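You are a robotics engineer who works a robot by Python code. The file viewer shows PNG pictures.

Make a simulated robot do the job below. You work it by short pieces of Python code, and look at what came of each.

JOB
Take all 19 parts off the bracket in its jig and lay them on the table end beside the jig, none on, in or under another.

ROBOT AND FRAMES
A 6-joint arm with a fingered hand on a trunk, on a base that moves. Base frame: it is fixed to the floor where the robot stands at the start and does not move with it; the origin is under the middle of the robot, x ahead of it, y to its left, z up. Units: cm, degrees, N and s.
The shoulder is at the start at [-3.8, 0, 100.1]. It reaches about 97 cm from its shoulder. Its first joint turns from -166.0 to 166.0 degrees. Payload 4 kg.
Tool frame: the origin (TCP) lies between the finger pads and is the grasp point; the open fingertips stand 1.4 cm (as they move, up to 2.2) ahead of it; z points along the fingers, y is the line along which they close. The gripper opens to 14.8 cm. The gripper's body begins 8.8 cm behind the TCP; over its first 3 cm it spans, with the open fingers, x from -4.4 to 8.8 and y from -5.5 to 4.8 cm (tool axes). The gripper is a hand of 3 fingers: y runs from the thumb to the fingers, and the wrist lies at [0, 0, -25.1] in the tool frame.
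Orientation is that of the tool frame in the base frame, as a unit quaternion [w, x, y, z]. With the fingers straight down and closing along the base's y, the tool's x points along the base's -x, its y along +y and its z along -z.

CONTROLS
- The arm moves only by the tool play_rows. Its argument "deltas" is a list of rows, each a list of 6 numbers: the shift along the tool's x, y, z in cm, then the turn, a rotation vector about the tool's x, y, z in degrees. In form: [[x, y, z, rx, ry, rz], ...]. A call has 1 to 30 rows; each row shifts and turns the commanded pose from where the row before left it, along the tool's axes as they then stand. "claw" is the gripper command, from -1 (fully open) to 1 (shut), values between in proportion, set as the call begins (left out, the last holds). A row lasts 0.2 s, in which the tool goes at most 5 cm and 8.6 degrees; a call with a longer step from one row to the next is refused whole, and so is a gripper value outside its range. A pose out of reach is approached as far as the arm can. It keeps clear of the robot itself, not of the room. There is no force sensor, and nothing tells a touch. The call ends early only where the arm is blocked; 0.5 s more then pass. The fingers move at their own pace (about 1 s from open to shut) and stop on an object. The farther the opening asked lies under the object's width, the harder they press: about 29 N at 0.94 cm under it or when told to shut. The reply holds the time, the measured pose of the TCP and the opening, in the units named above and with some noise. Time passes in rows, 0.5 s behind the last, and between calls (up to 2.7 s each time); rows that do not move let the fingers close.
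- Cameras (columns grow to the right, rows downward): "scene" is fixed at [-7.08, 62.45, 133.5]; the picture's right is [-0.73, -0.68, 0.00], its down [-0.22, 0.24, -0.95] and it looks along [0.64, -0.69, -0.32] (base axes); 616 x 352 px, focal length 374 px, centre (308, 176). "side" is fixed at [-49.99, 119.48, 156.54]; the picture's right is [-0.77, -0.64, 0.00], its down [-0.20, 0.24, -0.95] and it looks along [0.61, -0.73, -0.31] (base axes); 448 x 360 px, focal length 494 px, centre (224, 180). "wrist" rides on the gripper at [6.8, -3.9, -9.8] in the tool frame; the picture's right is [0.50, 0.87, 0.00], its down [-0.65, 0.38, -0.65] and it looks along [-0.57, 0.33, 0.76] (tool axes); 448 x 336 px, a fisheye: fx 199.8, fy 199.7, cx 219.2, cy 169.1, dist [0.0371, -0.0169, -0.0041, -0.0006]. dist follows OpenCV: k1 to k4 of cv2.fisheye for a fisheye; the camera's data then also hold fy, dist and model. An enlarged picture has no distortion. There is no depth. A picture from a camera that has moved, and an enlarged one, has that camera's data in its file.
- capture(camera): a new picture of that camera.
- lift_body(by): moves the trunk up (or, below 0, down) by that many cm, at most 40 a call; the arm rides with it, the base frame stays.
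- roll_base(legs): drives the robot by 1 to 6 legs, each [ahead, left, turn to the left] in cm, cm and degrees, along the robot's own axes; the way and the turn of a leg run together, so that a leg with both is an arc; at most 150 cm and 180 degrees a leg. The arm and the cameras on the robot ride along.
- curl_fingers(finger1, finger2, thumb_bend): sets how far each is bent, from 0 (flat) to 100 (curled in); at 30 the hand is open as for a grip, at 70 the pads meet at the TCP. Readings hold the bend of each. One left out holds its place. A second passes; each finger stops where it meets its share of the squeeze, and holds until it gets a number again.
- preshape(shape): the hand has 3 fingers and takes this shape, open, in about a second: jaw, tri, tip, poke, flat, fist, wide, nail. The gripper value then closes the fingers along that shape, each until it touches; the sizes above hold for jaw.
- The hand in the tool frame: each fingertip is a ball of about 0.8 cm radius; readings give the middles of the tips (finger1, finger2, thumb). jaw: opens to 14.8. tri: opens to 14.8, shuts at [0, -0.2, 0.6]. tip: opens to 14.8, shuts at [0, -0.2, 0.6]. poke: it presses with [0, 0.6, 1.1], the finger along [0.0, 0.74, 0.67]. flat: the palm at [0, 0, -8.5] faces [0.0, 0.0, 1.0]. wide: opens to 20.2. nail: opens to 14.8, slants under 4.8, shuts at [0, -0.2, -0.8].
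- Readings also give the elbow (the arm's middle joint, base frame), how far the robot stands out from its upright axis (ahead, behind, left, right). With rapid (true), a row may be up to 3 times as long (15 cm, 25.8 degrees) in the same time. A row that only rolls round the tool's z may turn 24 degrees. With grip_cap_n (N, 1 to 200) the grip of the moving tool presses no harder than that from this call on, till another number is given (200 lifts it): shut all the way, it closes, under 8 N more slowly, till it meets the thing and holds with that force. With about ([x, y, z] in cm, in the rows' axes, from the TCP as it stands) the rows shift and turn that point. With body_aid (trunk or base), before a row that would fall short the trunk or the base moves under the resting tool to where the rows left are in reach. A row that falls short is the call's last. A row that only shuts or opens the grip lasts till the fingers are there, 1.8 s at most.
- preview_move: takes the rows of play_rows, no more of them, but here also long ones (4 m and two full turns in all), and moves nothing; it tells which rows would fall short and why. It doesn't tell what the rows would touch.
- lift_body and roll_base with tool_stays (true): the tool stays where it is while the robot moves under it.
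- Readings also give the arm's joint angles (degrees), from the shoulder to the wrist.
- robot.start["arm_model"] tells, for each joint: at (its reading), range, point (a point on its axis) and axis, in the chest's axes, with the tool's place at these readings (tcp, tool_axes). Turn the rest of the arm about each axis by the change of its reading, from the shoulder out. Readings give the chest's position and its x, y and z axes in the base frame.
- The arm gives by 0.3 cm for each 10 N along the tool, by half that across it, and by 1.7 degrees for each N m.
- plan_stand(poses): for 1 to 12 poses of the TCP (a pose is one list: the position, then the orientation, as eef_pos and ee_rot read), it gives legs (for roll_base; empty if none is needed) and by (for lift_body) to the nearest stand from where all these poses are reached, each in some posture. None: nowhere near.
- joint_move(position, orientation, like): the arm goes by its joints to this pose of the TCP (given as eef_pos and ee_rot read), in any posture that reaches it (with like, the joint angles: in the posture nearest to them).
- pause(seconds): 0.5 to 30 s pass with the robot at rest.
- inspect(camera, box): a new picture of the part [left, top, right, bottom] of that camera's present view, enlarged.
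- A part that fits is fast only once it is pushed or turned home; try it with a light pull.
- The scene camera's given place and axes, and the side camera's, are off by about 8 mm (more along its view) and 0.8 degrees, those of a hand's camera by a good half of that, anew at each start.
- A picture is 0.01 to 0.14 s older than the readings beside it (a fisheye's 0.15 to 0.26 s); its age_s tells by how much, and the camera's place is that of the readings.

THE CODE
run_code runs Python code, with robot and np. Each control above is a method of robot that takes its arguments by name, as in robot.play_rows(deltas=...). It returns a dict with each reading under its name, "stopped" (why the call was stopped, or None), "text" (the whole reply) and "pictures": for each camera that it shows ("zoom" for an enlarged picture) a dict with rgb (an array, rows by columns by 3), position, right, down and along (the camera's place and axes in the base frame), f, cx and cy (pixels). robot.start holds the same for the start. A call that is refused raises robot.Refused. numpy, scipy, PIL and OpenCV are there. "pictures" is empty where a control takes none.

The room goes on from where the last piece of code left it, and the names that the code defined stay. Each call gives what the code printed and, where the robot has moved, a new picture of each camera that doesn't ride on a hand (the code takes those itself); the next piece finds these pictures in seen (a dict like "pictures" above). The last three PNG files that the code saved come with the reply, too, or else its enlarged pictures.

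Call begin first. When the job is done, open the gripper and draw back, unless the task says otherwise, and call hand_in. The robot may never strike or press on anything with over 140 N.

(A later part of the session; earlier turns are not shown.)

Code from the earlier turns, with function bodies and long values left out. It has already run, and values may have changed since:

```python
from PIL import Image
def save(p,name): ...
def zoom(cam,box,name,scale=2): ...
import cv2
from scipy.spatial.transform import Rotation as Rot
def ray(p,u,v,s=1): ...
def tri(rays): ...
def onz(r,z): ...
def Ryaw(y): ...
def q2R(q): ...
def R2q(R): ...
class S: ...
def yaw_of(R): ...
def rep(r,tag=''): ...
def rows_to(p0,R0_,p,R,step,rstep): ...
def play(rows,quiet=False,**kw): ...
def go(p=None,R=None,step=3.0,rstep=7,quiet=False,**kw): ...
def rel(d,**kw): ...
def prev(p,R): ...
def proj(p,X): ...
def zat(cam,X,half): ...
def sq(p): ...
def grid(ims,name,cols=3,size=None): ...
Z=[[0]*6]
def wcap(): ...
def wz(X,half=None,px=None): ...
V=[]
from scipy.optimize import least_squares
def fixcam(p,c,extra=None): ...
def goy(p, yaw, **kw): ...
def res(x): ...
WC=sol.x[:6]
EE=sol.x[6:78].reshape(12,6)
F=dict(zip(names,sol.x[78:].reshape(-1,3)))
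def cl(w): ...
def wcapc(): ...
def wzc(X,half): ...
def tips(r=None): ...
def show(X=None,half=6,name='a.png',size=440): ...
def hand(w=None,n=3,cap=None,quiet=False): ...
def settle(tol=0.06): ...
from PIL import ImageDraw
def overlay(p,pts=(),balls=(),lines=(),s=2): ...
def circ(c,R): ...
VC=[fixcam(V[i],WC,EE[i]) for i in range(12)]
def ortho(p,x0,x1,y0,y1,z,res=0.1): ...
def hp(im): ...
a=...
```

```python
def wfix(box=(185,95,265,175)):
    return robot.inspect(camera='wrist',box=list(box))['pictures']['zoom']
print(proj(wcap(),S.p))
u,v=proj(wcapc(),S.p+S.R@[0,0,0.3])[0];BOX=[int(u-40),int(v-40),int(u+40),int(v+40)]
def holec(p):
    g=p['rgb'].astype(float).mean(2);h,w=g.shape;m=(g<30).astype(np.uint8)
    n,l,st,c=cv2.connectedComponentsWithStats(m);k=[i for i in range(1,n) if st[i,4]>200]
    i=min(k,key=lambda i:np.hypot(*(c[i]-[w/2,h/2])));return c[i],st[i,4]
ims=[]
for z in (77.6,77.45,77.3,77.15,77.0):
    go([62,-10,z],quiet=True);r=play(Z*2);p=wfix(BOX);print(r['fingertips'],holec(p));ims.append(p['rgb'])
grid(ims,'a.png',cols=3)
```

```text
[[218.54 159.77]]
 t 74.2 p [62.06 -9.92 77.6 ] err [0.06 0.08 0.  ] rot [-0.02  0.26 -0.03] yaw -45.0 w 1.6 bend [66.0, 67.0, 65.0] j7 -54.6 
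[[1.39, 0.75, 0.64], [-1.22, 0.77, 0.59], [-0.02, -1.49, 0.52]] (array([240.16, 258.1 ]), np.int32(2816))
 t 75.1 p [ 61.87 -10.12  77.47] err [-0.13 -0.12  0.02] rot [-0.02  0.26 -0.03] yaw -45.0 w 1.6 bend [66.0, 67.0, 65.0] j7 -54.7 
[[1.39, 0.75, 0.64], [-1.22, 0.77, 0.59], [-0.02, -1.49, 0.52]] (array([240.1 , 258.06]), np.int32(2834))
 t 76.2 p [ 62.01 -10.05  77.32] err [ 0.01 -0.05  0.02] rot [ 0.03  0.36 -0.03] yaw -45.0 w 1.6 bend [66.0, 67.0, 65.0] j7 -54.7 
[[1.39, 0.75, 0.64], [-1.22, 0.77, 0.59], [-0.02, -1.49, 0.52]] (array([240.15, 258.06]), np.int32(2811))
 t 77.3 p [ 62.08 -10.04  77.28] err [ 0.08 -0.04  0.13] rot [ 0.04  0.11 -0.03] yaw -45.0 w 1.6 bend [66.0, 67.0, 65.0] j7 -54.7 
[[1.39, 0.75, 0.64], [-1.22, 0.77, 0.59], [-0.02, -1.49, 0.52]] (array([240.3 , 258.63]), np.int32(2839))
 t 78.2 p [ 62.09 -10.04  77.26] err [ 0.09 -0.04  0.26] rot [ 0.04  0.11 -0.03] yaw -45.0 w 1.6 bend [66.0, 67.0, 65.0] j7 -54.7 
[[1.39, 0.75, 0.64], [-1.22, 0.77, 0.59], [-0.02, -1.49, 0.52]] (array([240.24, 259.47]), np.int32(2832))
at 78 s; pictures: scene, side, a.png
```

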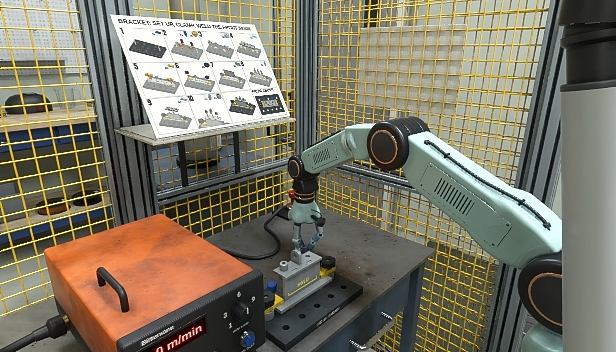

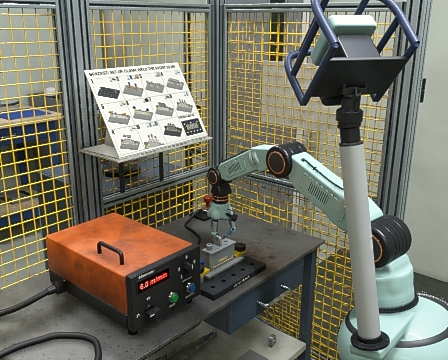

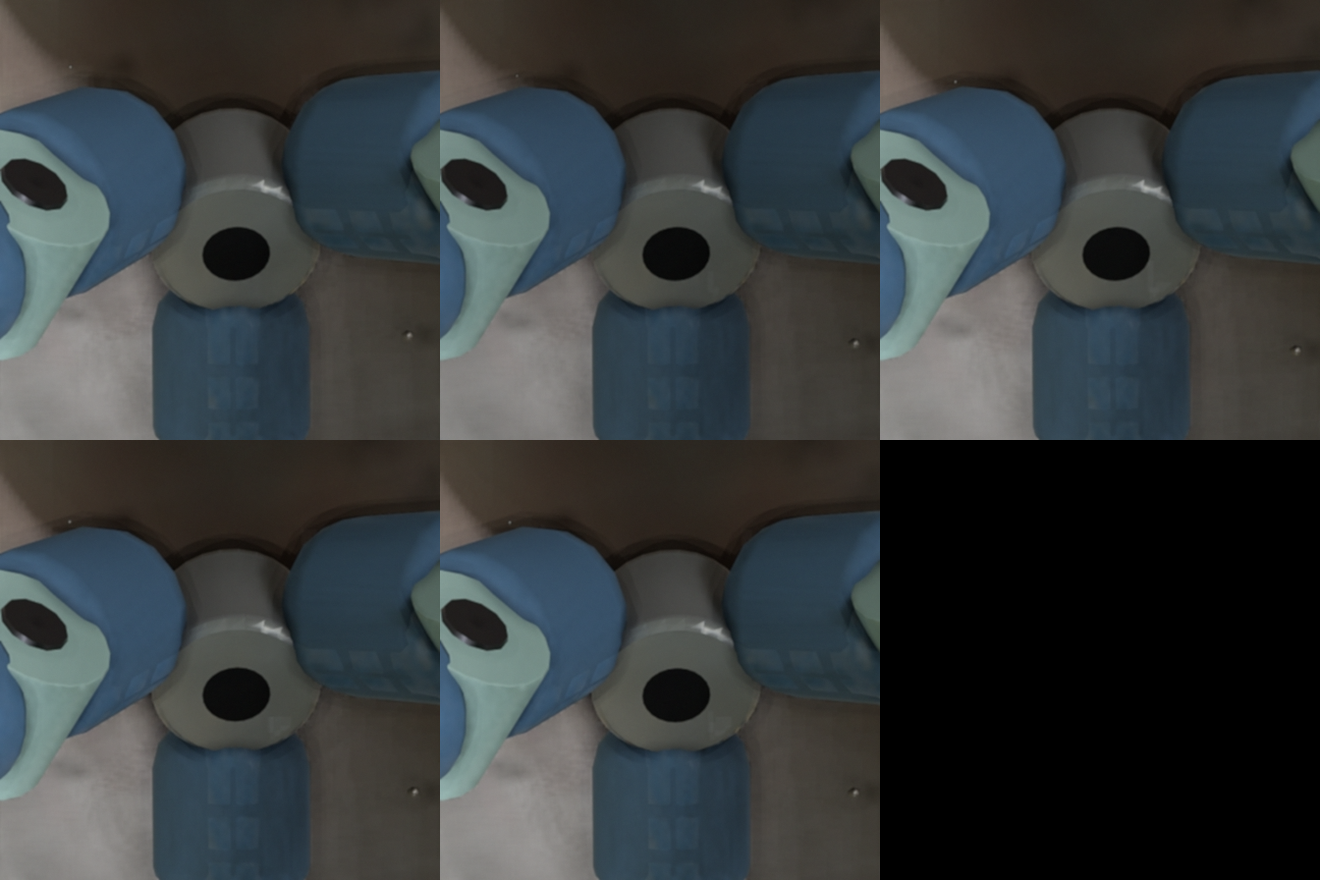

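```python
go([62,-10,77.2],quiet=True)
hand(3.2,n=4)
rel([0,0,3],step=1);show([62,-10,76],half=4,name='b.png')
rel([0,0,12])
goy([47.5,12.05,92],-60,claw=cl(3.4))
go([47.5,12.05,87.45],step=1.0);settle();rep(S.last)
hand(None,n=5,cap=15)
rel([0,0,0.4],step=0.2);print(S.last['fingertips'])
rel([0,0,1.6],step=0.4);print(S.last['fingertips'])
show(half=5)
```

```text
t 80.2 p [ 62.08 -10.05  77.26] err [ 0.08 -0.05  0.06] rot [-0.02  0.26 -0.03] yaw -45.0 w 3.21 bend [61.0, 61.0, 62.0] j7 -54.7 
tips tool [[2.09, 1.16, 0.56], [-2.03, 1.25, 0.6], [0.08, -2.36, 0.61]]
tips world [[61.42, -7.75, 76.7], [64.4, -10.6, 76.65], [60.35, -11.66, 76.66]]
 t 81.2 p [ 62.07 -10.04  80.36] err [ 0.07 -0.04  0.16] rot [-0.02  0.26 -0.03] yaw -45.0 w 3.21 bend [61.0, 61.0, 62.0] j7 -54.6 
 t 82.4 p [61.96 -9.81 92.29] err [-0.04  0.19  0.09] rot [-0.04 -0.11 -0.03] yaw -45.0 w 3.21 bend [61.0, 61.0, 62.0] j7 -54.3 
 t 84.7 p [47.64 12.1  92.04] err [0.14 0.05 0.04] rot [-0.23 -0.4  -0.16] yaw -60.2 w 3.36 bend [61.0, 61.0, 61.0] j7 -13.8 
 t 86.0 p [47.47 11.96 87.54] err [-0.03 -0.09  0.09] rot [-0.02 -0.26 -0.16] yaw -60.2 w 3.36 bend [61.0, 61.0, 61.0] j7 -13.8 
 t 86.5 p [47.46 11.96 87.56] err [-0.04 -0.09  0.11] rot [-0.02 -0.26 -0.16] yaw -60.2 w 3.36 bend [61.0, 61.0, 61.0] j7 -13.8 
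 t 88.3 p [47.42 11.96 87.57] err [-0.08 -0.09  0.12] rot [-0.02 -0.26 -0.16] yaw -60.2 w 1.25 bend [65.0, 66.0, 67.0] j7 -13.8 
tips tool [[1.49, 0.94, 0.62], [-1.28, 0.83, 0.59], [0.06, -1.43, 0.54]]
tips world [[47.5, 13.72, 86.95], [48.78, 11.26, 86.99], [46.15, 11.3, 87.02]]
 t 89.0 p [47.47 12.02 88.  ] err [-0.03 -0.03  0.15] rot [-0.02 -0.26 -0.16] yaw -60.2 w 1.24 bend [65.0, 66.0, 67.0] j7 -13.8 
[[1.49, 0.94, 0.62], [-1.28, 0.83, 0.59], [0.06, -1.43, 0.54]]
 t 90.2 p [47.46 12.03 89.58] err [-0.04 -0.02  0.13] rot [-0.02 -0.26 -0.16] yaw -60.2 w 1.27 bend [65.0, 66.0, 67.0] j7 -13.8 
[[1.4, 0.79, 0.52], [-1.32, 0.8, 0.54], [0.06, -1.43, 0.54]]
at 90 s; pictures: scene, side, b.png, a.png
```

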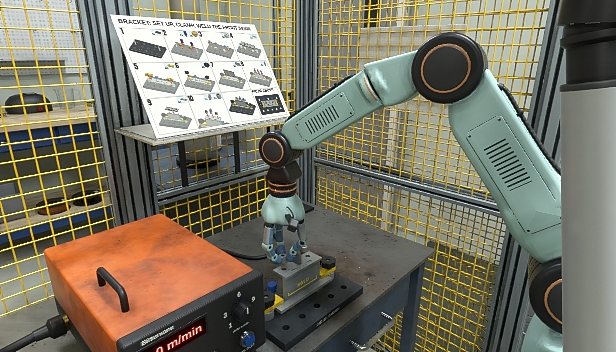

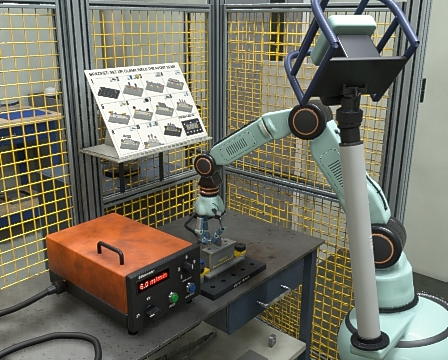

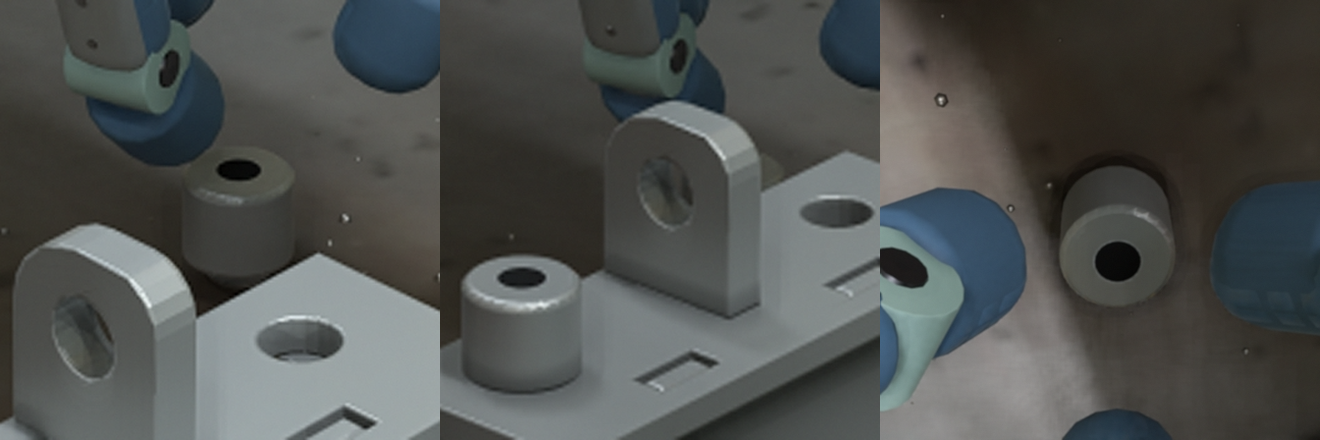

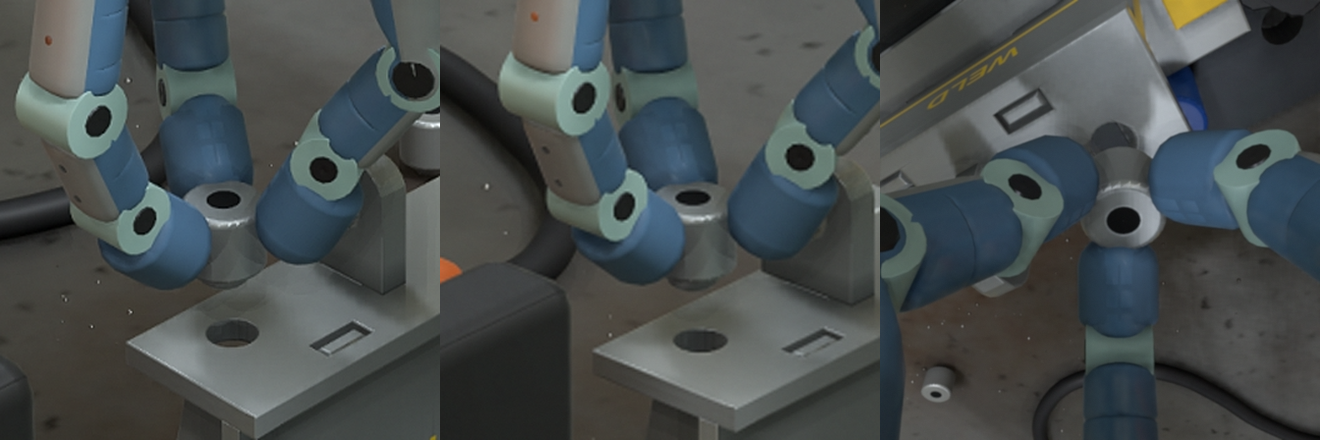

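```python
def touchdown(zexp,start=0.45,maxover=0.7,step=0.15,thr=0.2):
    x,y=S.p[:2]
    if S.p[2]>zexp+2: go([x,y,zexp+2],step=2.5,quiet=True)
    go([x,y,zexp+start],step=0.5,quiet=True);r=play(Z*2,quiet=True)
    e0=min(max(r['eef_pos'][2]-S.p[2],-0.1),0.12);log=[(round(S.p[2],2),r['eef_pos'][2])];hit=False
    while S.p[2]>zexp-maxover:
        play(rows_to(S.p,S.R,S.p-[0,0,step],S.R,1,5)+Z*2,quiet=True);r=S.last
        log.append((round(S.p[2],2),r['eef_pos'][2]))
        if r['eef_pos'][2]-S.p[2]-e0>thr: hit=True;break
    print('touch',hit,[(float(a),b) for a,b in log],r['fingertips'])
    if hit: go([x,y,r['eef_pos'][2]-e0-0.06],quiet=True)
    return hit
rel([0,0,3.5])
goy([57,-10,92],-60)
if touchdown(77.4):
    hand(3.0,n=4)
    rel([0,0,3],step=1);show([59,-10,76],half=5,name='b.png')
    rel([0,0,12])
    ims=[];LV=[]
    for p,y in (([47.4,6,93],60),([47.4,8,93],-30),([47.4,10,93],-120)):
        goy(p,y,claw=cl(8));S.last=robot.pause(seconds=0.6);LV.append(wzc([47.3,8,87],4))
    grid([v['rgb'] for v in LV],'a.png',size=448)
```

```text
t 91.0 p [47.51 12.06 93.13] err [0.01 0.01 0.18] rot [-0.07 -0.36 -0.16] yaw -60.2 w 1.29 bend [65.0, 66.0, 67.0] j7 -14.1 
 t 93.3 p [ 57.   -10.08  92.22] err [ 0.   -0.08  0.22] rot [ 0.1  -0.06 -0.1 ] yaw -60.1 w 1.3 bend [65.0, 66.0, 67.0] j7 -40.8 
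touch True [(77.85, 77.82), (77.7, 77.66), (77.55, 77.56), (77.4, 77.39), (77.25, 77.38), (77.1, 77.35)] [[1.22, 0.89, 0.59], [-1.29, 0.71, 0.51], [-0.03, -1.32, 0.66]]
 t 102.7 p [56.98 -9.98 77.3 ] err [-0.02  0.02 -0.02] rot [ 0.04 -0.16 -0.1 ] yaw -60.1 w 3.01 bend [62.0, 62.0, 62.0] j7 -40.8 
tips tool [[1.91, 1.23, 0.59], [-2.01, 1.13, 0.59], [0.01, -2.23, 0.66]]
tips world [[57.1, -7.71, 76.71], [58.96, -11.16, 76.71], [55.04, -11.08, 76.63]]
 t 103.7 p [57.02 -9.92 80.21] err [ 0.02  0.08 -0.11] rot [ 0.04 -0.16 -0.1 ] yaw -60.1 w 3.01 bend [62.0, 62.0, 62.0] j7 -40.8 
 t 105.0 p [56.87 -9.85 92.29] err [-0.13  0.15 -0.03] rot [-0.02 -0.26 -0.  ] yaw -60.0 w 3.01 bend [62.0, 62.0, 62.0] j7 -40.4 
 t 108.4 p [47.44  6.01 93.16] err [0.04 0.01 0.16] rot [-0.26 -0.02  0.26] yaw 60.3 w 7.97 bend [49.0, 49.0, 48.0] j7 -141.6 
 t 111.8 p [47.43  8.04 93.2 ] err [0.03 0.04 0.2 ] rot [ 0.22 -0.06 -0.27] yaw -30.3 w 7.97 bend [49.0, 49.0, 48.0] j7 -49.3 
 t 115.3 p [47.51  9.97 92.93] err [ 0.11 -0.03 -0.07] rot [ 0.04  0.16 -0.25] yaw -120.3 w 7.97 bend [49.0, 49.0, 48.0] j7 43.4
at 116 s; pictures: scene, side, b.png, a.png
```

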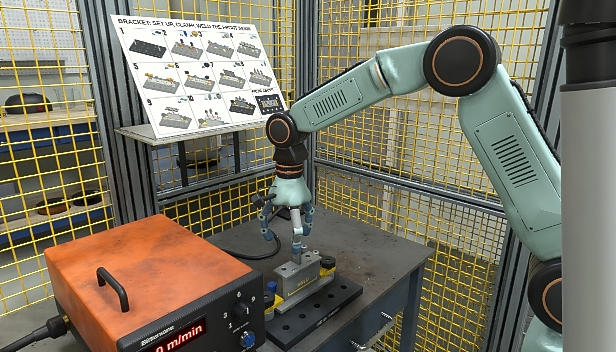

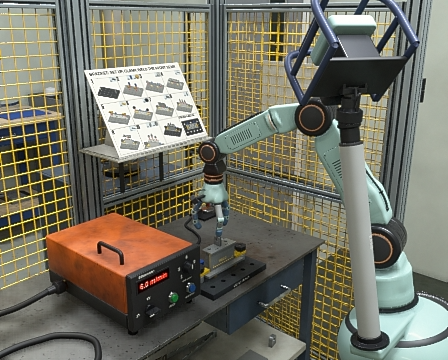

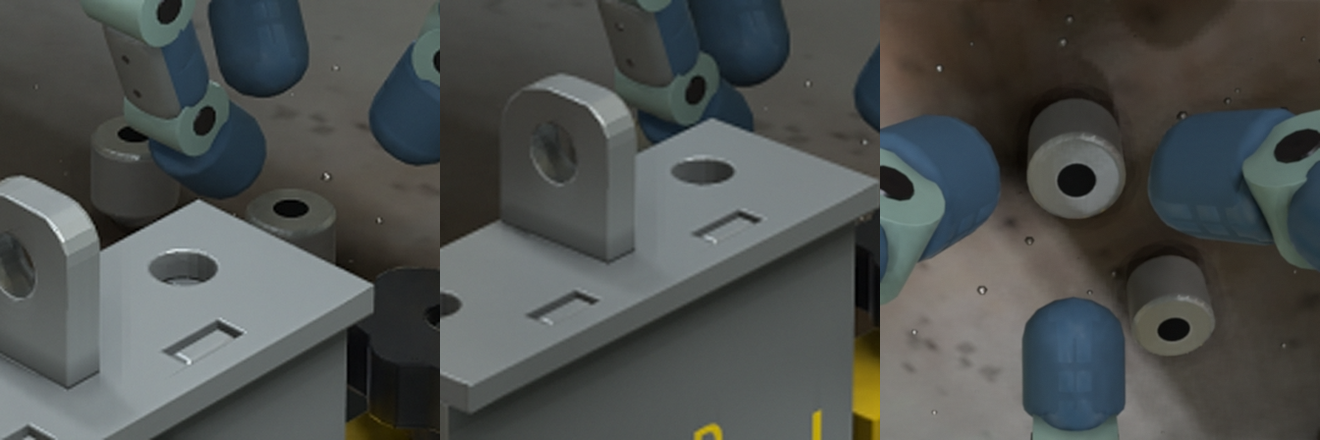

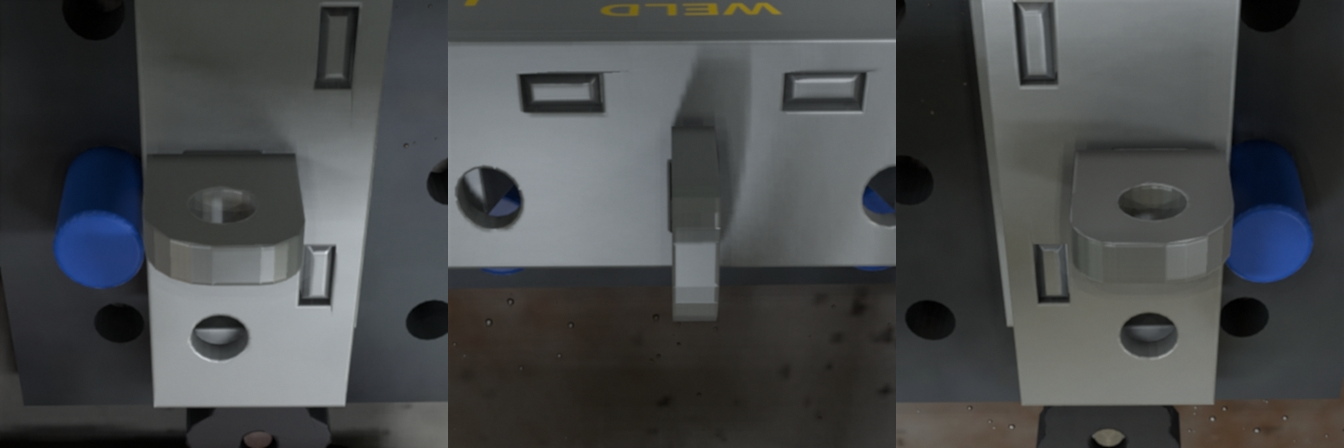

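```python
def onp(r,ax,val):
    o,d=r;return o+d*(val-o[ax])/d[ax]
for i,uvs in ((0,[(148,155),(296,155)]),(1,[(671-448,126),(715-448,126)]),(2,[(1076-896,151),(1228-896,151)])):
    print([onz(ray(LV[i],*uv),85.8) for uv in uvs])
print('hole',onp(ray(LV[0],221,204),1,7.7),onp(ray(LV[2],1152-896,201),1,8.4))
print('hole l/r',onp(ray(LV[0],187,204),1,7.7),onp(ray(LV[0],256,204),1,7.7))
print('top',onp(ray(LV[0],224,248),1,7.7),onp(ray(LV[2],1150-896,247),1,8.4))
print('sides',onp(ray(LV[0],145,222),1,7.7),onp(ray(LV[0],304,222),1,7.7))
```

```text
[array([48.96,  7.67, 85.8 ]), array([46.15,  7.71, 85.8 ])]
[array([46.21,  7.75, 85.8 ]), array([46.22,  8.58, 85.8 ])]
[array([46.2 ,  8.37, 85.8 ]), array([49.04,  8.33, 85.8 ])]
hole [47.6  7.7 87.6] [47.59  8.4  87.69]
hole l/r [48.2   7.7  87.58] [46.99  7.7  87.61]
top [47.57  7.7  89.02] [47.54  8.4  89.14]
sides [48.91  7.7  88.17] [46.19  7.7  88.24]
at 116 s; pictures: none, as the robot has not moved
```

```python
goy([47.6,8.42,93],0,claw=cl(3.6))
go([47.6,8.42,88.1],step=1.0);settle();rep(S.last)
hand(None,n=6,cap=15)
rel([0,0,0.4],step=0.2);print(S.last['fingertips'])
rel([0,0,1.6],step=0.4);print(S.last['fingertips'])
show(half=5)
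def Rt(yaw,tilt):
    # fingers underneath for tilt>0: the hand points towards the thumb's side
    return Ryaw(yaw)@Rot.from_euler('x',tilt,degrees=True).as_matrix()
print(Rt(0,40)[:,2]);print(prev([64,-22,78],Rt(0,40)))
```

```text
t 119.3 p [47.66  8.64 93.07] err [0.06 0.22 0.07] rot [0.23 0.11 0.23] yaw 0.2 w 3.59 bend [61.0, 61.0, 60.0] j7 -79.1 
 t 120.7 p [47.62  8.53 88.16] err [0.02 0.11 0.06] rot [0.23 0.11 0.11] yaw 0.1 w 3.59 bend [61.0, 61.0, 60.0] j7 -78.9 
 t 121.2 p [47.61  8.53 88.17] err [0.01 0.11 0.07] rot [0.23 0.11 0.11] yaw 0.1 w 3.59 bend [61.0, 61.0, 60.0] j7 -78.9 
 t 123.5 p [47.62  8.52 88.16] err [0.02 0.1  0.06] rot [0.11 0.11 0.11] yaw 0.1 w 1.11 bend [71.0, 71.0, 66.0] j7 -78.9 
tips tool [[0.52, 0.5, 0.45], [-0.62, 0.52, 0.44], [0.04, -1.35, 0.53]]
tips world [[47.1, 9.02, 87.71], [48.24, 9.04, 87.72], [47.58, 7.17, 87.63]]
 t 124.4 p [47.67  8.46 88.61] err [0.07 0.04 0.11] rot [0.23 0.11 0.11] yaw 0.1 w 0.99 bend [71.0, 71.0, 66.0] j7 -78.9 
[[0.52, 0.5, 0.45], [-0.62, 0.52, 0.44], [0.05, -1.39, 0.57]]
 t 125.5 p [47.57  8.56 90.16] err [-0.03  0.14  0.06] rot [0.23 0.11 0.11] yaw 0.1 w 0.99 bend [71.0, 71.0, 66.0] j7 -78.9 
[[0.52, 0.5, 0.45], [-0.62, 0.52, 0.44], [0.04, -1.33, 0.59]]
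[ 0.   -0.64 -0.77]
every row is in reach
fingertips at the last pose, as now bent (base frame): [[63.5, -21.8, 77.4], [64.6, -21.8, 77.4], [64.0, -23.4, 78.5]]
at 126 s; pictures: scene, side, a.png
```

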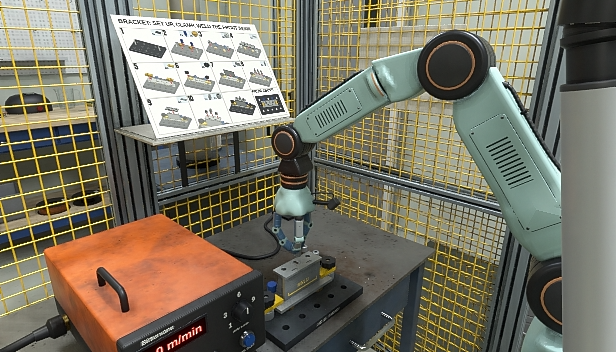

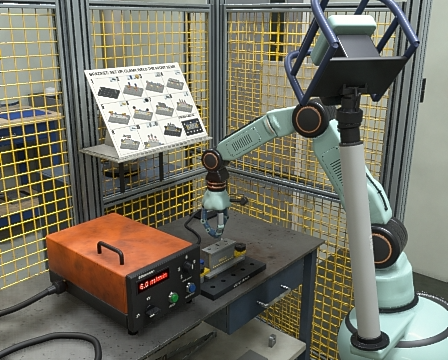

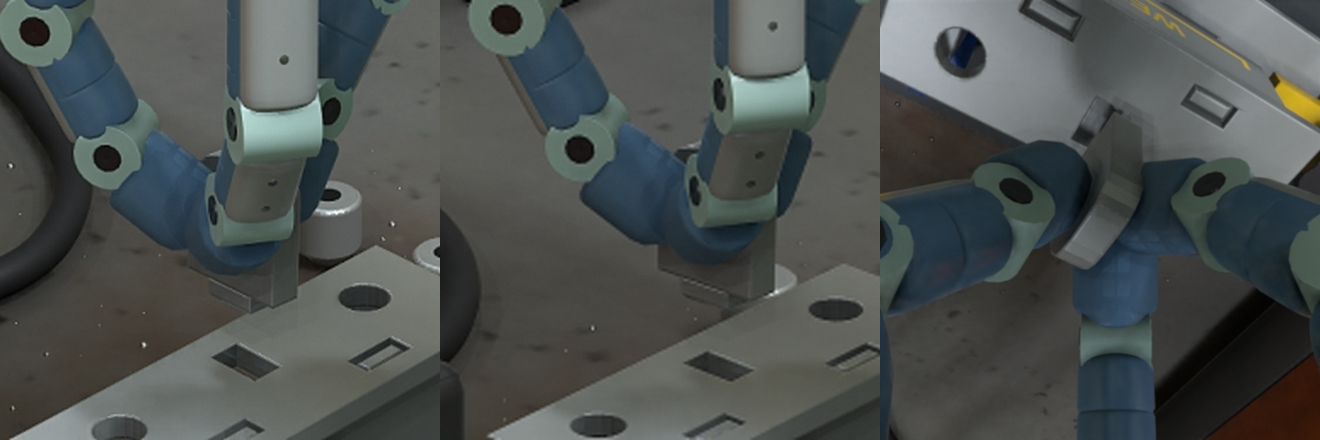

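```python
rel([0,0,3])
go([63,-22,88],Rt(0,40),rstep=5)
hit=touchdown(77.3)
show(half=4,name='b.png')
```

```text
t 126.2 p [47.6   8.43 93.05] err [-0.    0.01 -0.05] rot [0.23 0.11 0.11] yaw 0.1 w 0.99 bend [71.0, 71.0, 66.0] j7 -78.9 
 t 129.1 p [ 63.01 -21.95  88.06] err [0.01 0.05 0.06] rot [ 0.12 -0.12 -0.32] yaw -0.4 w 0.99 bend [71.0, 71.0, 66.0] j7 -79.1 
touch True [(77.75, 77.73), (77.6, 77.57), (77.45, 77.48), (77.3, 77.36), (77.15, 77.15), (77.0, 77.11), (76.85, 77.17)] [[0.52, 0.5, 0.45], [-0.62, 0.52, 0.44], [0.02, -1.35, 0.6]]
at 137 s; pictures: scene, side, b.png
```

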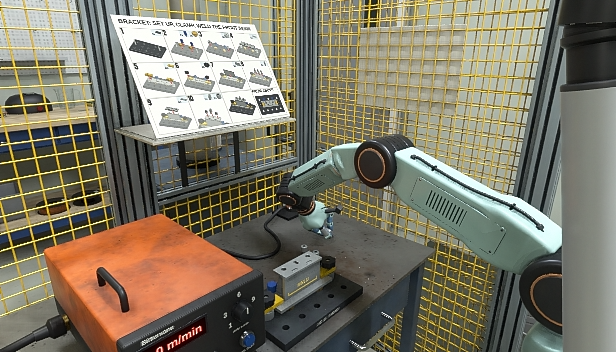

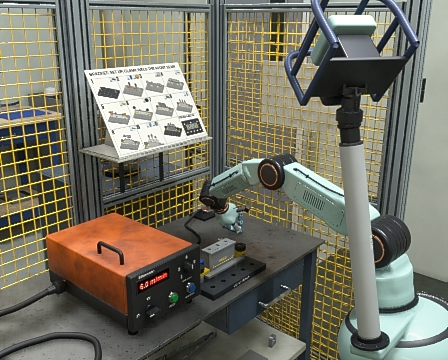

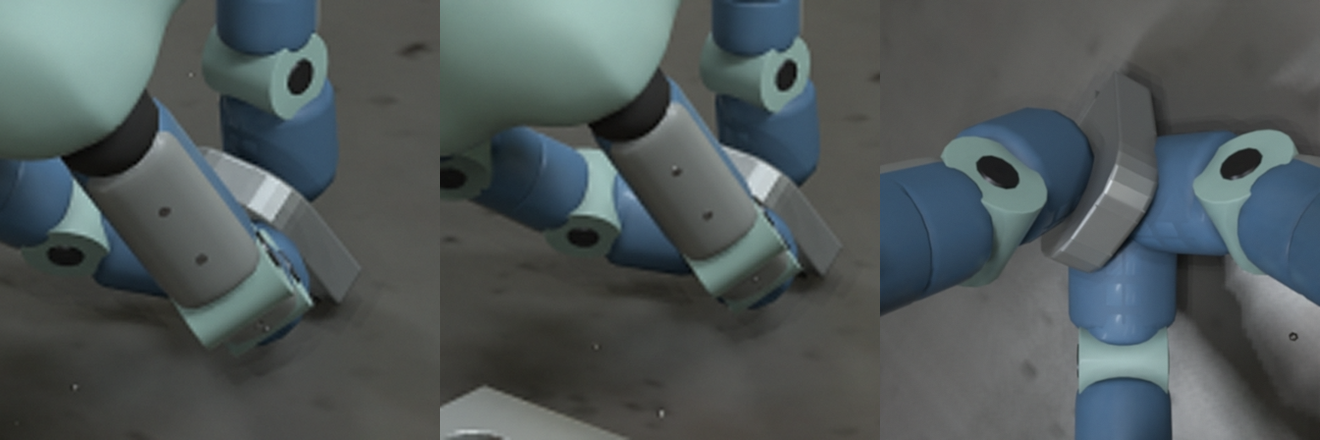

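```python
ims=[]
for w,d in ((2.0,[0,0.1,0.1]),(3.2,[0,0.3,0.25]),(4.6,[0,0.4,0.3])):
    go(S.p+d,step=0.12,claw=cl(w),quiet=True);r=play(Z*2);print(r['fingertips'])
    ims.append(sq(zat('scene',[63,-22,76],4)));ims.append(wzc([63,-22,76],4)['rgb'])
grid(ims[0::2]+ims[1::2],'a.png')
```

```text
t 138.2 p [ 62.99 -21.84  77.14] err [-0.01  0.06 -0.09] rot [ 0.01 -0.08 -0.22] yaw -0.3 w 1.76 bend [69.0, 68.0, 65.0] j7 -71.4 
[[0.9, 0.77, 0.36], [-1.03, 0.82, 0.37], [0.01, -1.68, 0.6]]
 t 139.8 p [ 63.05 -21.52  77.56] err [0.05 0.08 0.08] rot [ 0.01 -0.08 -0.22] yaw -0.3 w 3.23 bend [62.0, 62.0, 61.0] j7 -71.4 
[[2.11, 1.27, 0.57], [-1.94, 1.21, 0.56], [-0.02, -2.37, 0.57]]
 t 141.5 p [ 63.02 -21.2   77.92] err [ 0.02 -0.    0.14] rot [ 0.01 -0.08 -0.22] yaw -0.3 w 4.69 bend [58.0, 58.0, 57.0] j7 -71.3 
[[2.74, 1.52, 0.62], [-2.72, 1.54, 0.55], [0.03, -3.15, 0.59]]
at 142 s; pictures: scene, side, a.png
```

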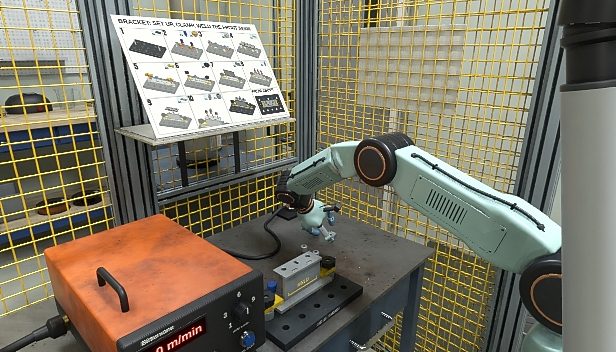

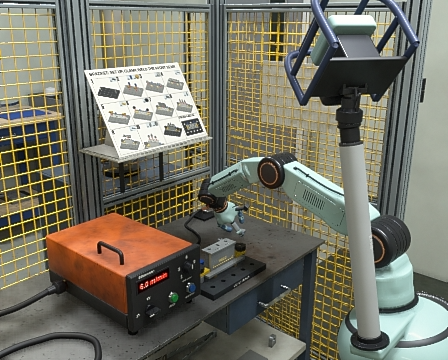

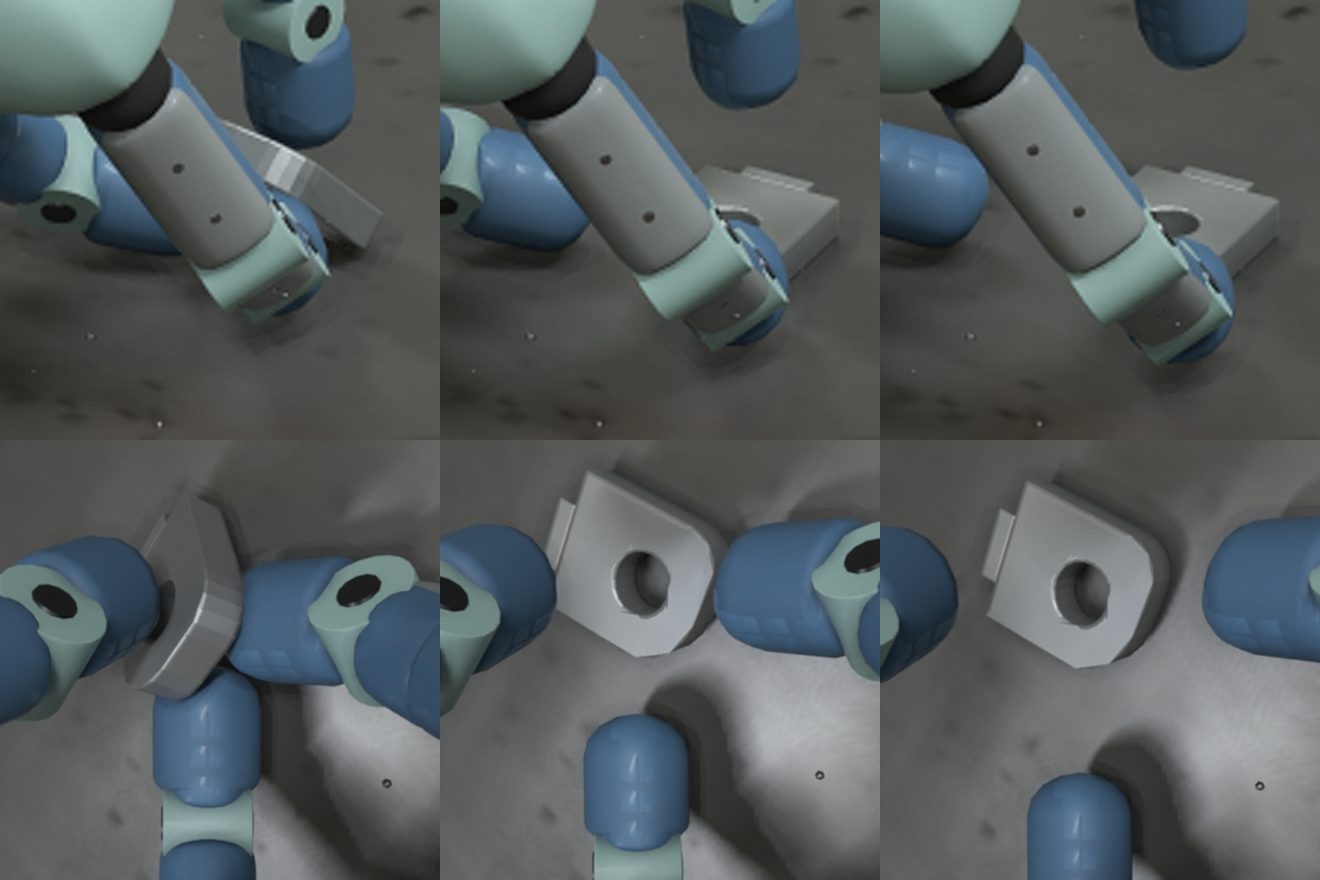

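```python
rel([0,1,3],step=1)
go([55,-10,93],Ryaw(0));S.yaw=0
goy([47.77,8.03,91],-90,claw=cl(9))
go([47.77,8.03,86.25],step=1.0);settle();rep(S.last);print(tips())
show(half=7)
```

```text
t 142.8 p [ 63.01 -20.16  80.81] err [0.01 0.04 0.03] rot [ 0.01 -0.08 -0.22] yaw -0.3 w 4.69 bend [58.0, 58.0, 57.0] j7 -72.3 
 t 144.5 p [55.06 -9.74 93.14] err [0.06 0.26 0.14] rot [-0.23 -0.23  0.11] yaw 0.1 w 4.7 bend [57.0, 58.0, 57.0] j7 -101.0 
 t 147.3 p [47.73  8.07 91.  ] err [-0.04  0.04 -0.  ] rot [-0.16 -0.16 -0.32] yaw -90.3 w 8.91 bend [46.0, 46.0, 46.0] j7 11.4 
 t 148.7 p [47.64  8.15 86.21] err [-0.13  0.12 -0.04] rot [-0.16 -0.16 -0.24] yaw -90.2 w 8.91 bend [46.0, 46.0, 46.0] j7 11.3 
 t 149.2 p [47.64  8.15 86.19] err [-0.13  0.12 -0.06] rot [-0.16 -0.16 -0.24] yaw -90.2 w 8.91 bend [46.0, 46.0, 46.0] j7 11.3 
[[50.35 12.6  85.57]
 [50.24  3.61 85.53]
 [42.33  8.14 85.63]]
at 149 s; pictures: scene, side, a.png
```

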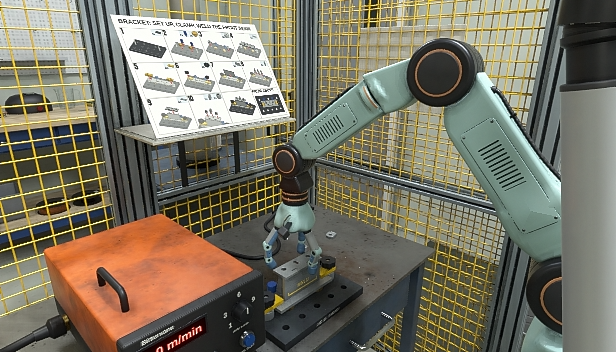

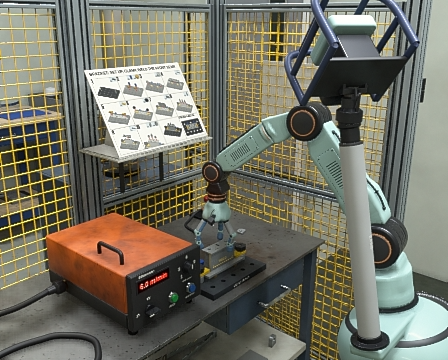

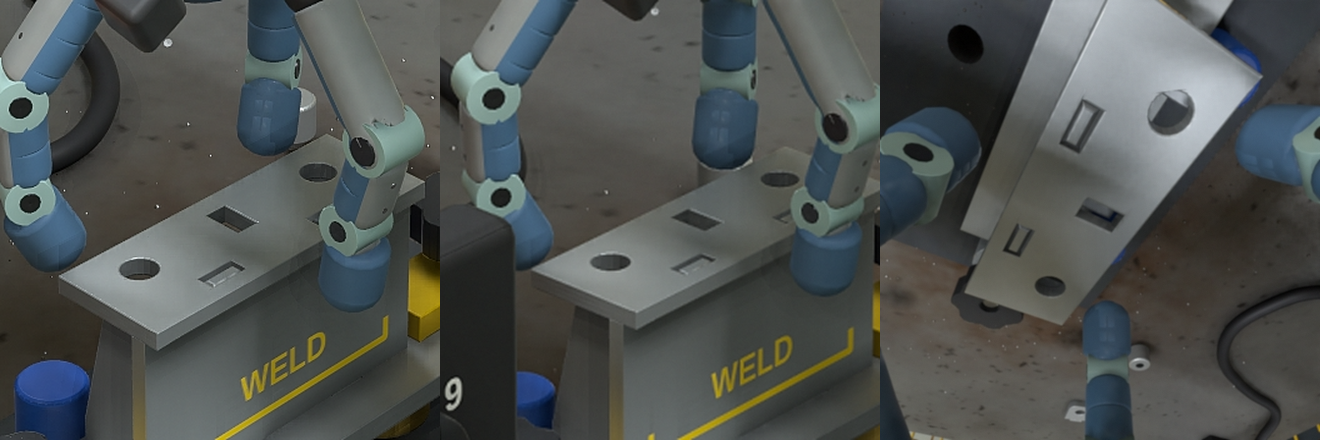

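```python
hand(None,n=6,cap=20)
rel([0,0,0.4],step=0.2);print(S.last['fingertips'])
rel([0,0,1.2],step=0.3);print(S.last['fingertips'])
show(half=7)
```

```text
t 151.9 p [47.75  8.16 86.64] err [-0.02  0.13  0.39] rot [-0.08 -0.08 -0.24] yaw -90.2 w 4.74 bend [70.0, 68.0, 54.0] j7 11.3 
tips tool [[0.8, 1.2, -0.05], [-1.1, 1.26, -0.06], [0.06, -3.36, 0.38]]
tips world [[48.95, 8.95, 86.69], [49.01, 7.05, 86.7], [44.39, 8.23, 86.26]]
 t 152.8 p [47.78  8.17 86.59] err [ 0.01  0.14 -0.06] rot [-0.16 -0.   -0.16] yaw -90.2 w 4.35 bend [71.0, 70.0, 55.0] j7 11.2 
[[0.52, 1.23, -0.11], [-0.87, 1.18, -0.13], [-0.02, -3.35, 0.45]]
 t 154.1 p [47.82  7.95 87.77] err [ 0.05 -0.08 -0.08] rot [-0.16 -0.16 -0.16] yaw -90.2 w 4.3 bend [72.0, 70.0, 55.0] j7 11.2 
[[0.43, 1.17, -0.08], [-0.94, 1.12, -0.17], [-0.02, -3.35, 0.45]]
at 154 s; pictures: scene, side, a.png
```

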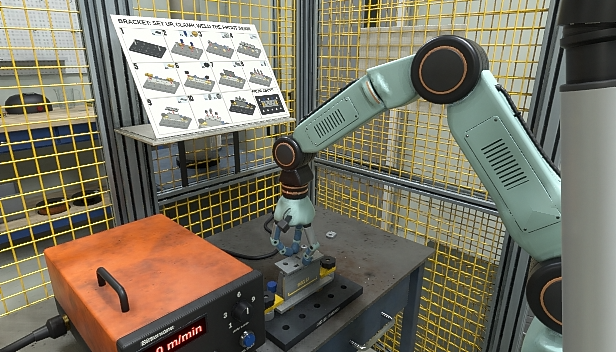

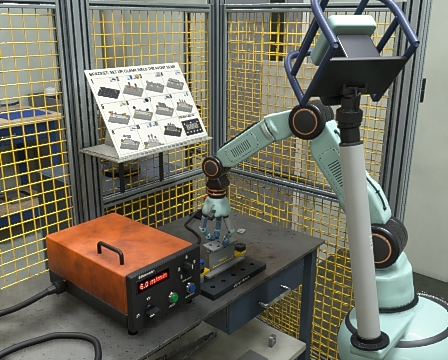

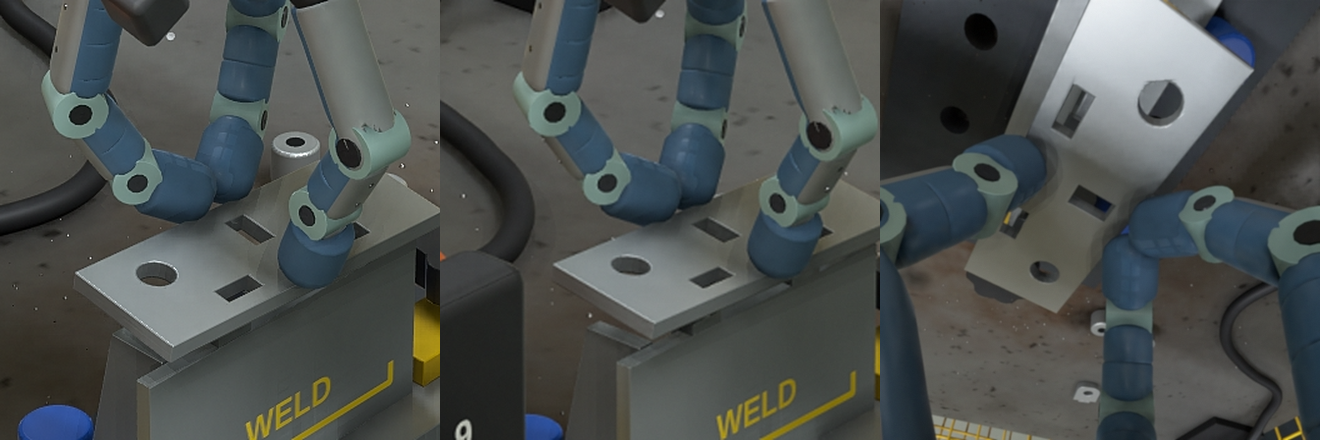

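```python
r=robot.pause(seconds=1.0);S.last=r;rep(r);print(r['fingertips']);print(tips())
pw=wzc([46.8,8,87],7.5);Image.fromarray(overlay(pw,balls=[(t,0.8) for t in tips()])).save('a.png')
ps=zat('scene',[46.8,8,87],4.5);Image.fromarray(ps['rgb']).resize((1232,704),Image.LANCZOS).save('b.png')
```

```text
t 155.1 p [47.81  7.97 87.8 ] err [ 0.04 -0.06 -0.05] rot [-0.16 -0.16 -0.16] yaw -90.2 w 4.3 bend [72.0, 70.0, 55.0] j7 11.2 
[[0.43, 1.17, -0.08], [-0.94, 1.12, -0.17], [-0.02, -3.35, 0.45]]
[[48.98  8.4  87.88]
 [48.93  7.03 87.98]
 [44.46  7.96 87.34]]
at 155 s; pictures: scene, side, a.png, b.png
```

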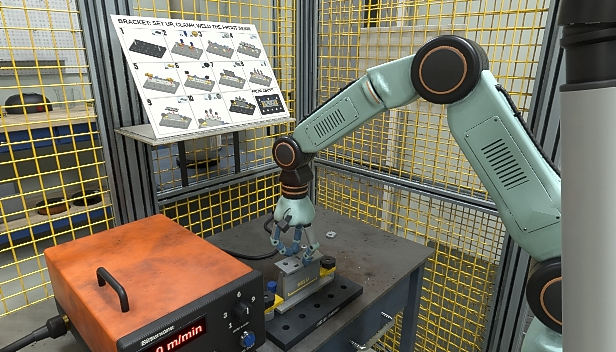

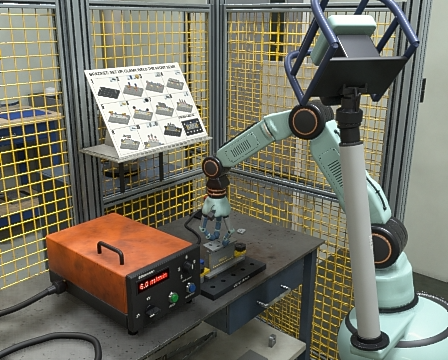

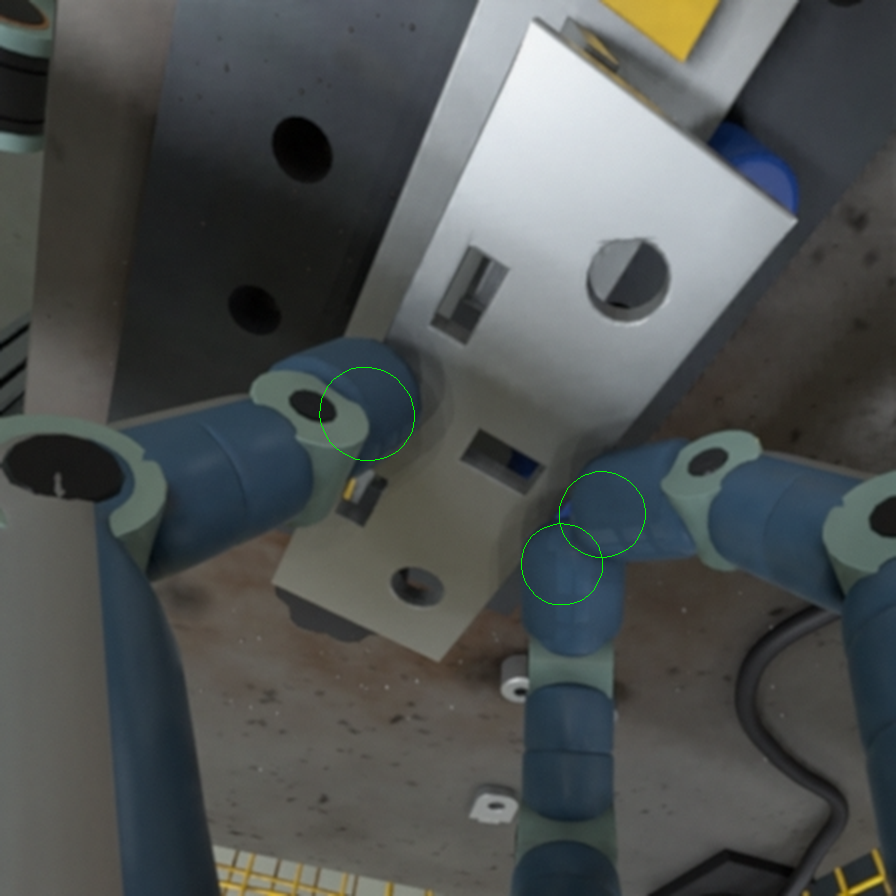

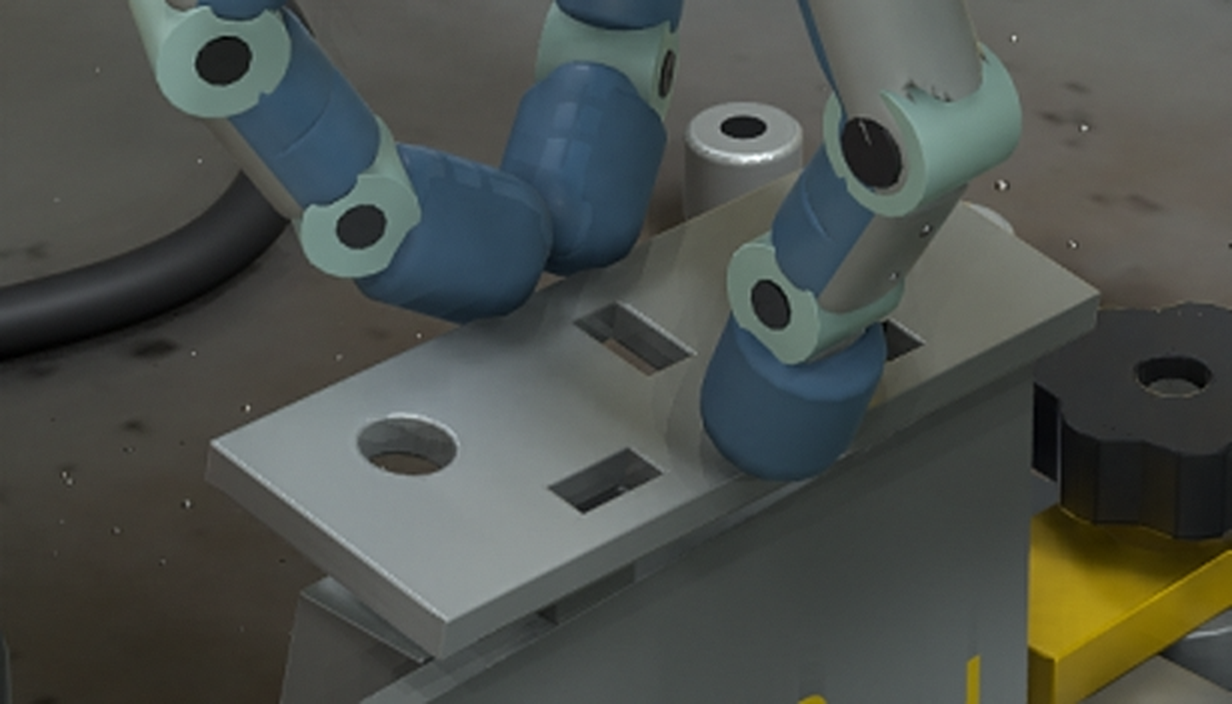

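```python
def pnp(p,model,uv,X0,s=1):
    model=np.array(model,float);uv=np.array(uv,float)/s
    f=lambda x:(proj(p,model@Rot.from_rotvec(x[3:],degrees=True).as_matrix().T+x[:3])-uv).ravel()
    so=least_squares(f,list(X0)+[0,0,0]);return so.x,np.abs(so.fun).max()
print(pnp(pw,[[-2.2,6,0],[2.2,6,0],[2.2,-6,0],[-2.2,-6,0]],[(533,18),(797,220),(440,661),(272,582)],[46.8,8,87],2))
```

```text
(array([46.41,  8.02, 86.94,  2.19, -7.39, -1.31]), np.float64(0.18136898793895284))
at 155 s; pictures: none, as the robot has not moved
```

```python
def wshift(a,b):
    A=a['rgb'].astype(np.float32).mean(2);B=b['rgb'].astype(np.float32).mean(2)
    return np.round(cv2.phaseCorrelate(A,B,cv2.createHanningWindow(A.shape[::-1],cv2.CV_32F))[0],2)
u,v=proj(wcapc(),[47.2,11.5,87.1])[0];BOX=[int(u-30),int(v-30),int(u+30),int(v+30)]
p0=wfix(BOX)
rel([0,0,1.0],step=0.5);print(S.last['fingertips']);p1=wfix(BOX)
rel([0,0,-0.6],step=0.6);rel([0,0,0.6],step=0.6);S.last=robot.pause(seconds=2);print(S.last['fingertips']);p2=wfix(BOX)
print(wshift(p0,p1),wshift(p0,p2));grid([p0['rgb'],p1['rgb'],p2['rgb']],'a.png')
```

```text
t 155.9 p [47.89  8.16 88.83] err [ 0.12  0.13 -0.02] rot [-0.16 -0.16 -0.16] yaw -90.2 w 4.3 bend [72.0, 70.0, 55.0] j7 11.2 
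[[0.43, 1.17, -0.08], [-0.94, 1.12, -0.17], [-0.02, -3.35, 0.45]]
 t 156.3 p [47.85  8.14 88.35] err [0.08 0.11 0.1 ] rot [-0.16 -0.16 -0.16] yaw -90.2 w 4.3 bend [72.0, 70.0, 55.0] j7 11.2 
 t 156.9 p [47.87  8.19 88.87] err [0.1  0.16 0.02] rot [-0.16 -0.16 -0.16] yaw -90.2 w 4.3 bend [72.0, 70.0, 55.0] j7 11.2 
[[0.43, 1.17, -0.08], [-0.94, 1.12, -0.17], [-0.02, -3.35, 0.45]]
[0.08 0.38] [0.34 1.31]
at 159 s; pictures: scene, side, a.png
```

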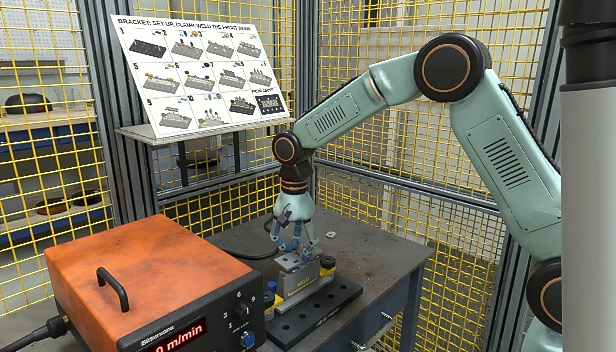

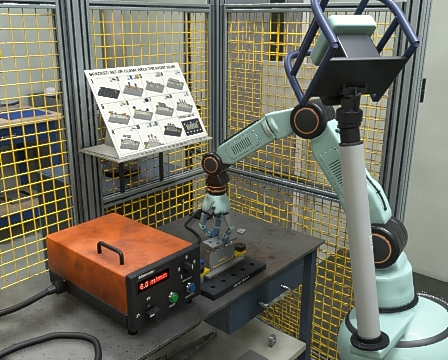

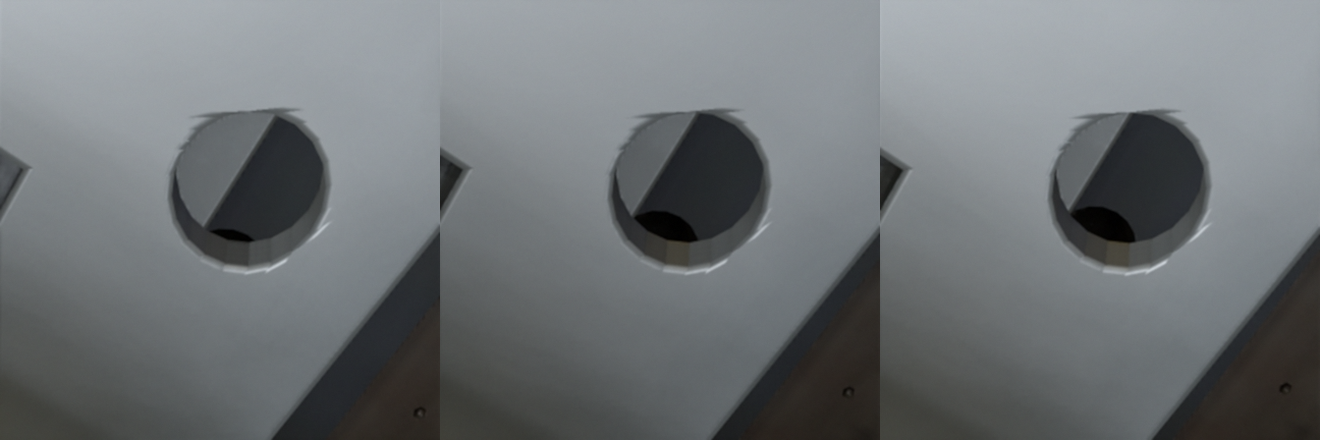

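```python
def smooth(p,R=None,vmax=1.5,quiet=False,rmax=6,**kw):
    p=np.array(p,float);R=S.R if R is None else (Ryaw(R) if np.isscalar(R) else R)
    d=p-S.p;rv=Rot.from_matrix(S.R.T@R).as_rotvec(degrees=True)
    n=int(max(3,np.ceil(1.57*max(np.linalg.norm(d)/vmax,np.linalg.norm(rv)/rmax))))
    s=np.diff((1-np.cos(np.linspace(0,np.pi,n+1)))/2);rows=[];Rc=S.R.copy()
    for k in s:
        rows.append([float(x) for x in list(Rc.T@(d*k))+list(rv*k)]);Rc=Rc@Rot.from_rotvec(rv*k,degrees=True).as_matrix()
    return play(rows,quiet=quiet,**kw)
smooth([48.5,-14.5,88.6],vmax=1.8)
Rl=Rot.from_rotvec([-2.2,7.4,1.3],degrees=True).as_matrix()@S.R
smooth([48.5,-14.5,78.3],Rl,vmax=1.5)
print(S.last['fingertips'])
hit=touchdown(76.45)
show(half=7)
```

```text
t 163.1 p [ 48.63 -14.36  88.6 ] err [ 0.13  0.14 -0.  ] rot [-0.16 -0.16 -0.16] yaw -90.2 w 4.3 bend [72.0, 70.0, 55.0] j7 -18.0 
 t 165.7 p [ 48.5  -14.27  78.27] err [ 0.    0.23 -0.03] rot [ 0.32 -0.19 -0.34] yaw -89.1 w 4.29 bend [72.0, 70.0, 55.0] j7 -14.3 
[[0.43, 1.17, -0.08], [-0.94, 1.12, -0.17], [-0.02, -3.35, 0.45]]
touch True [(76.9, 76.86), (76.75, 76.71), (76.6, 76.67), (76.45, 76.55), (76.3, 76.34), (76.15, 76.31)] [[0.43, 1.17, -0.08], [-0.94, 1.12, -0.17], [-0.02, -3.35, 0.45]]
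at 171 s; pictures: scene, side, a.png
```

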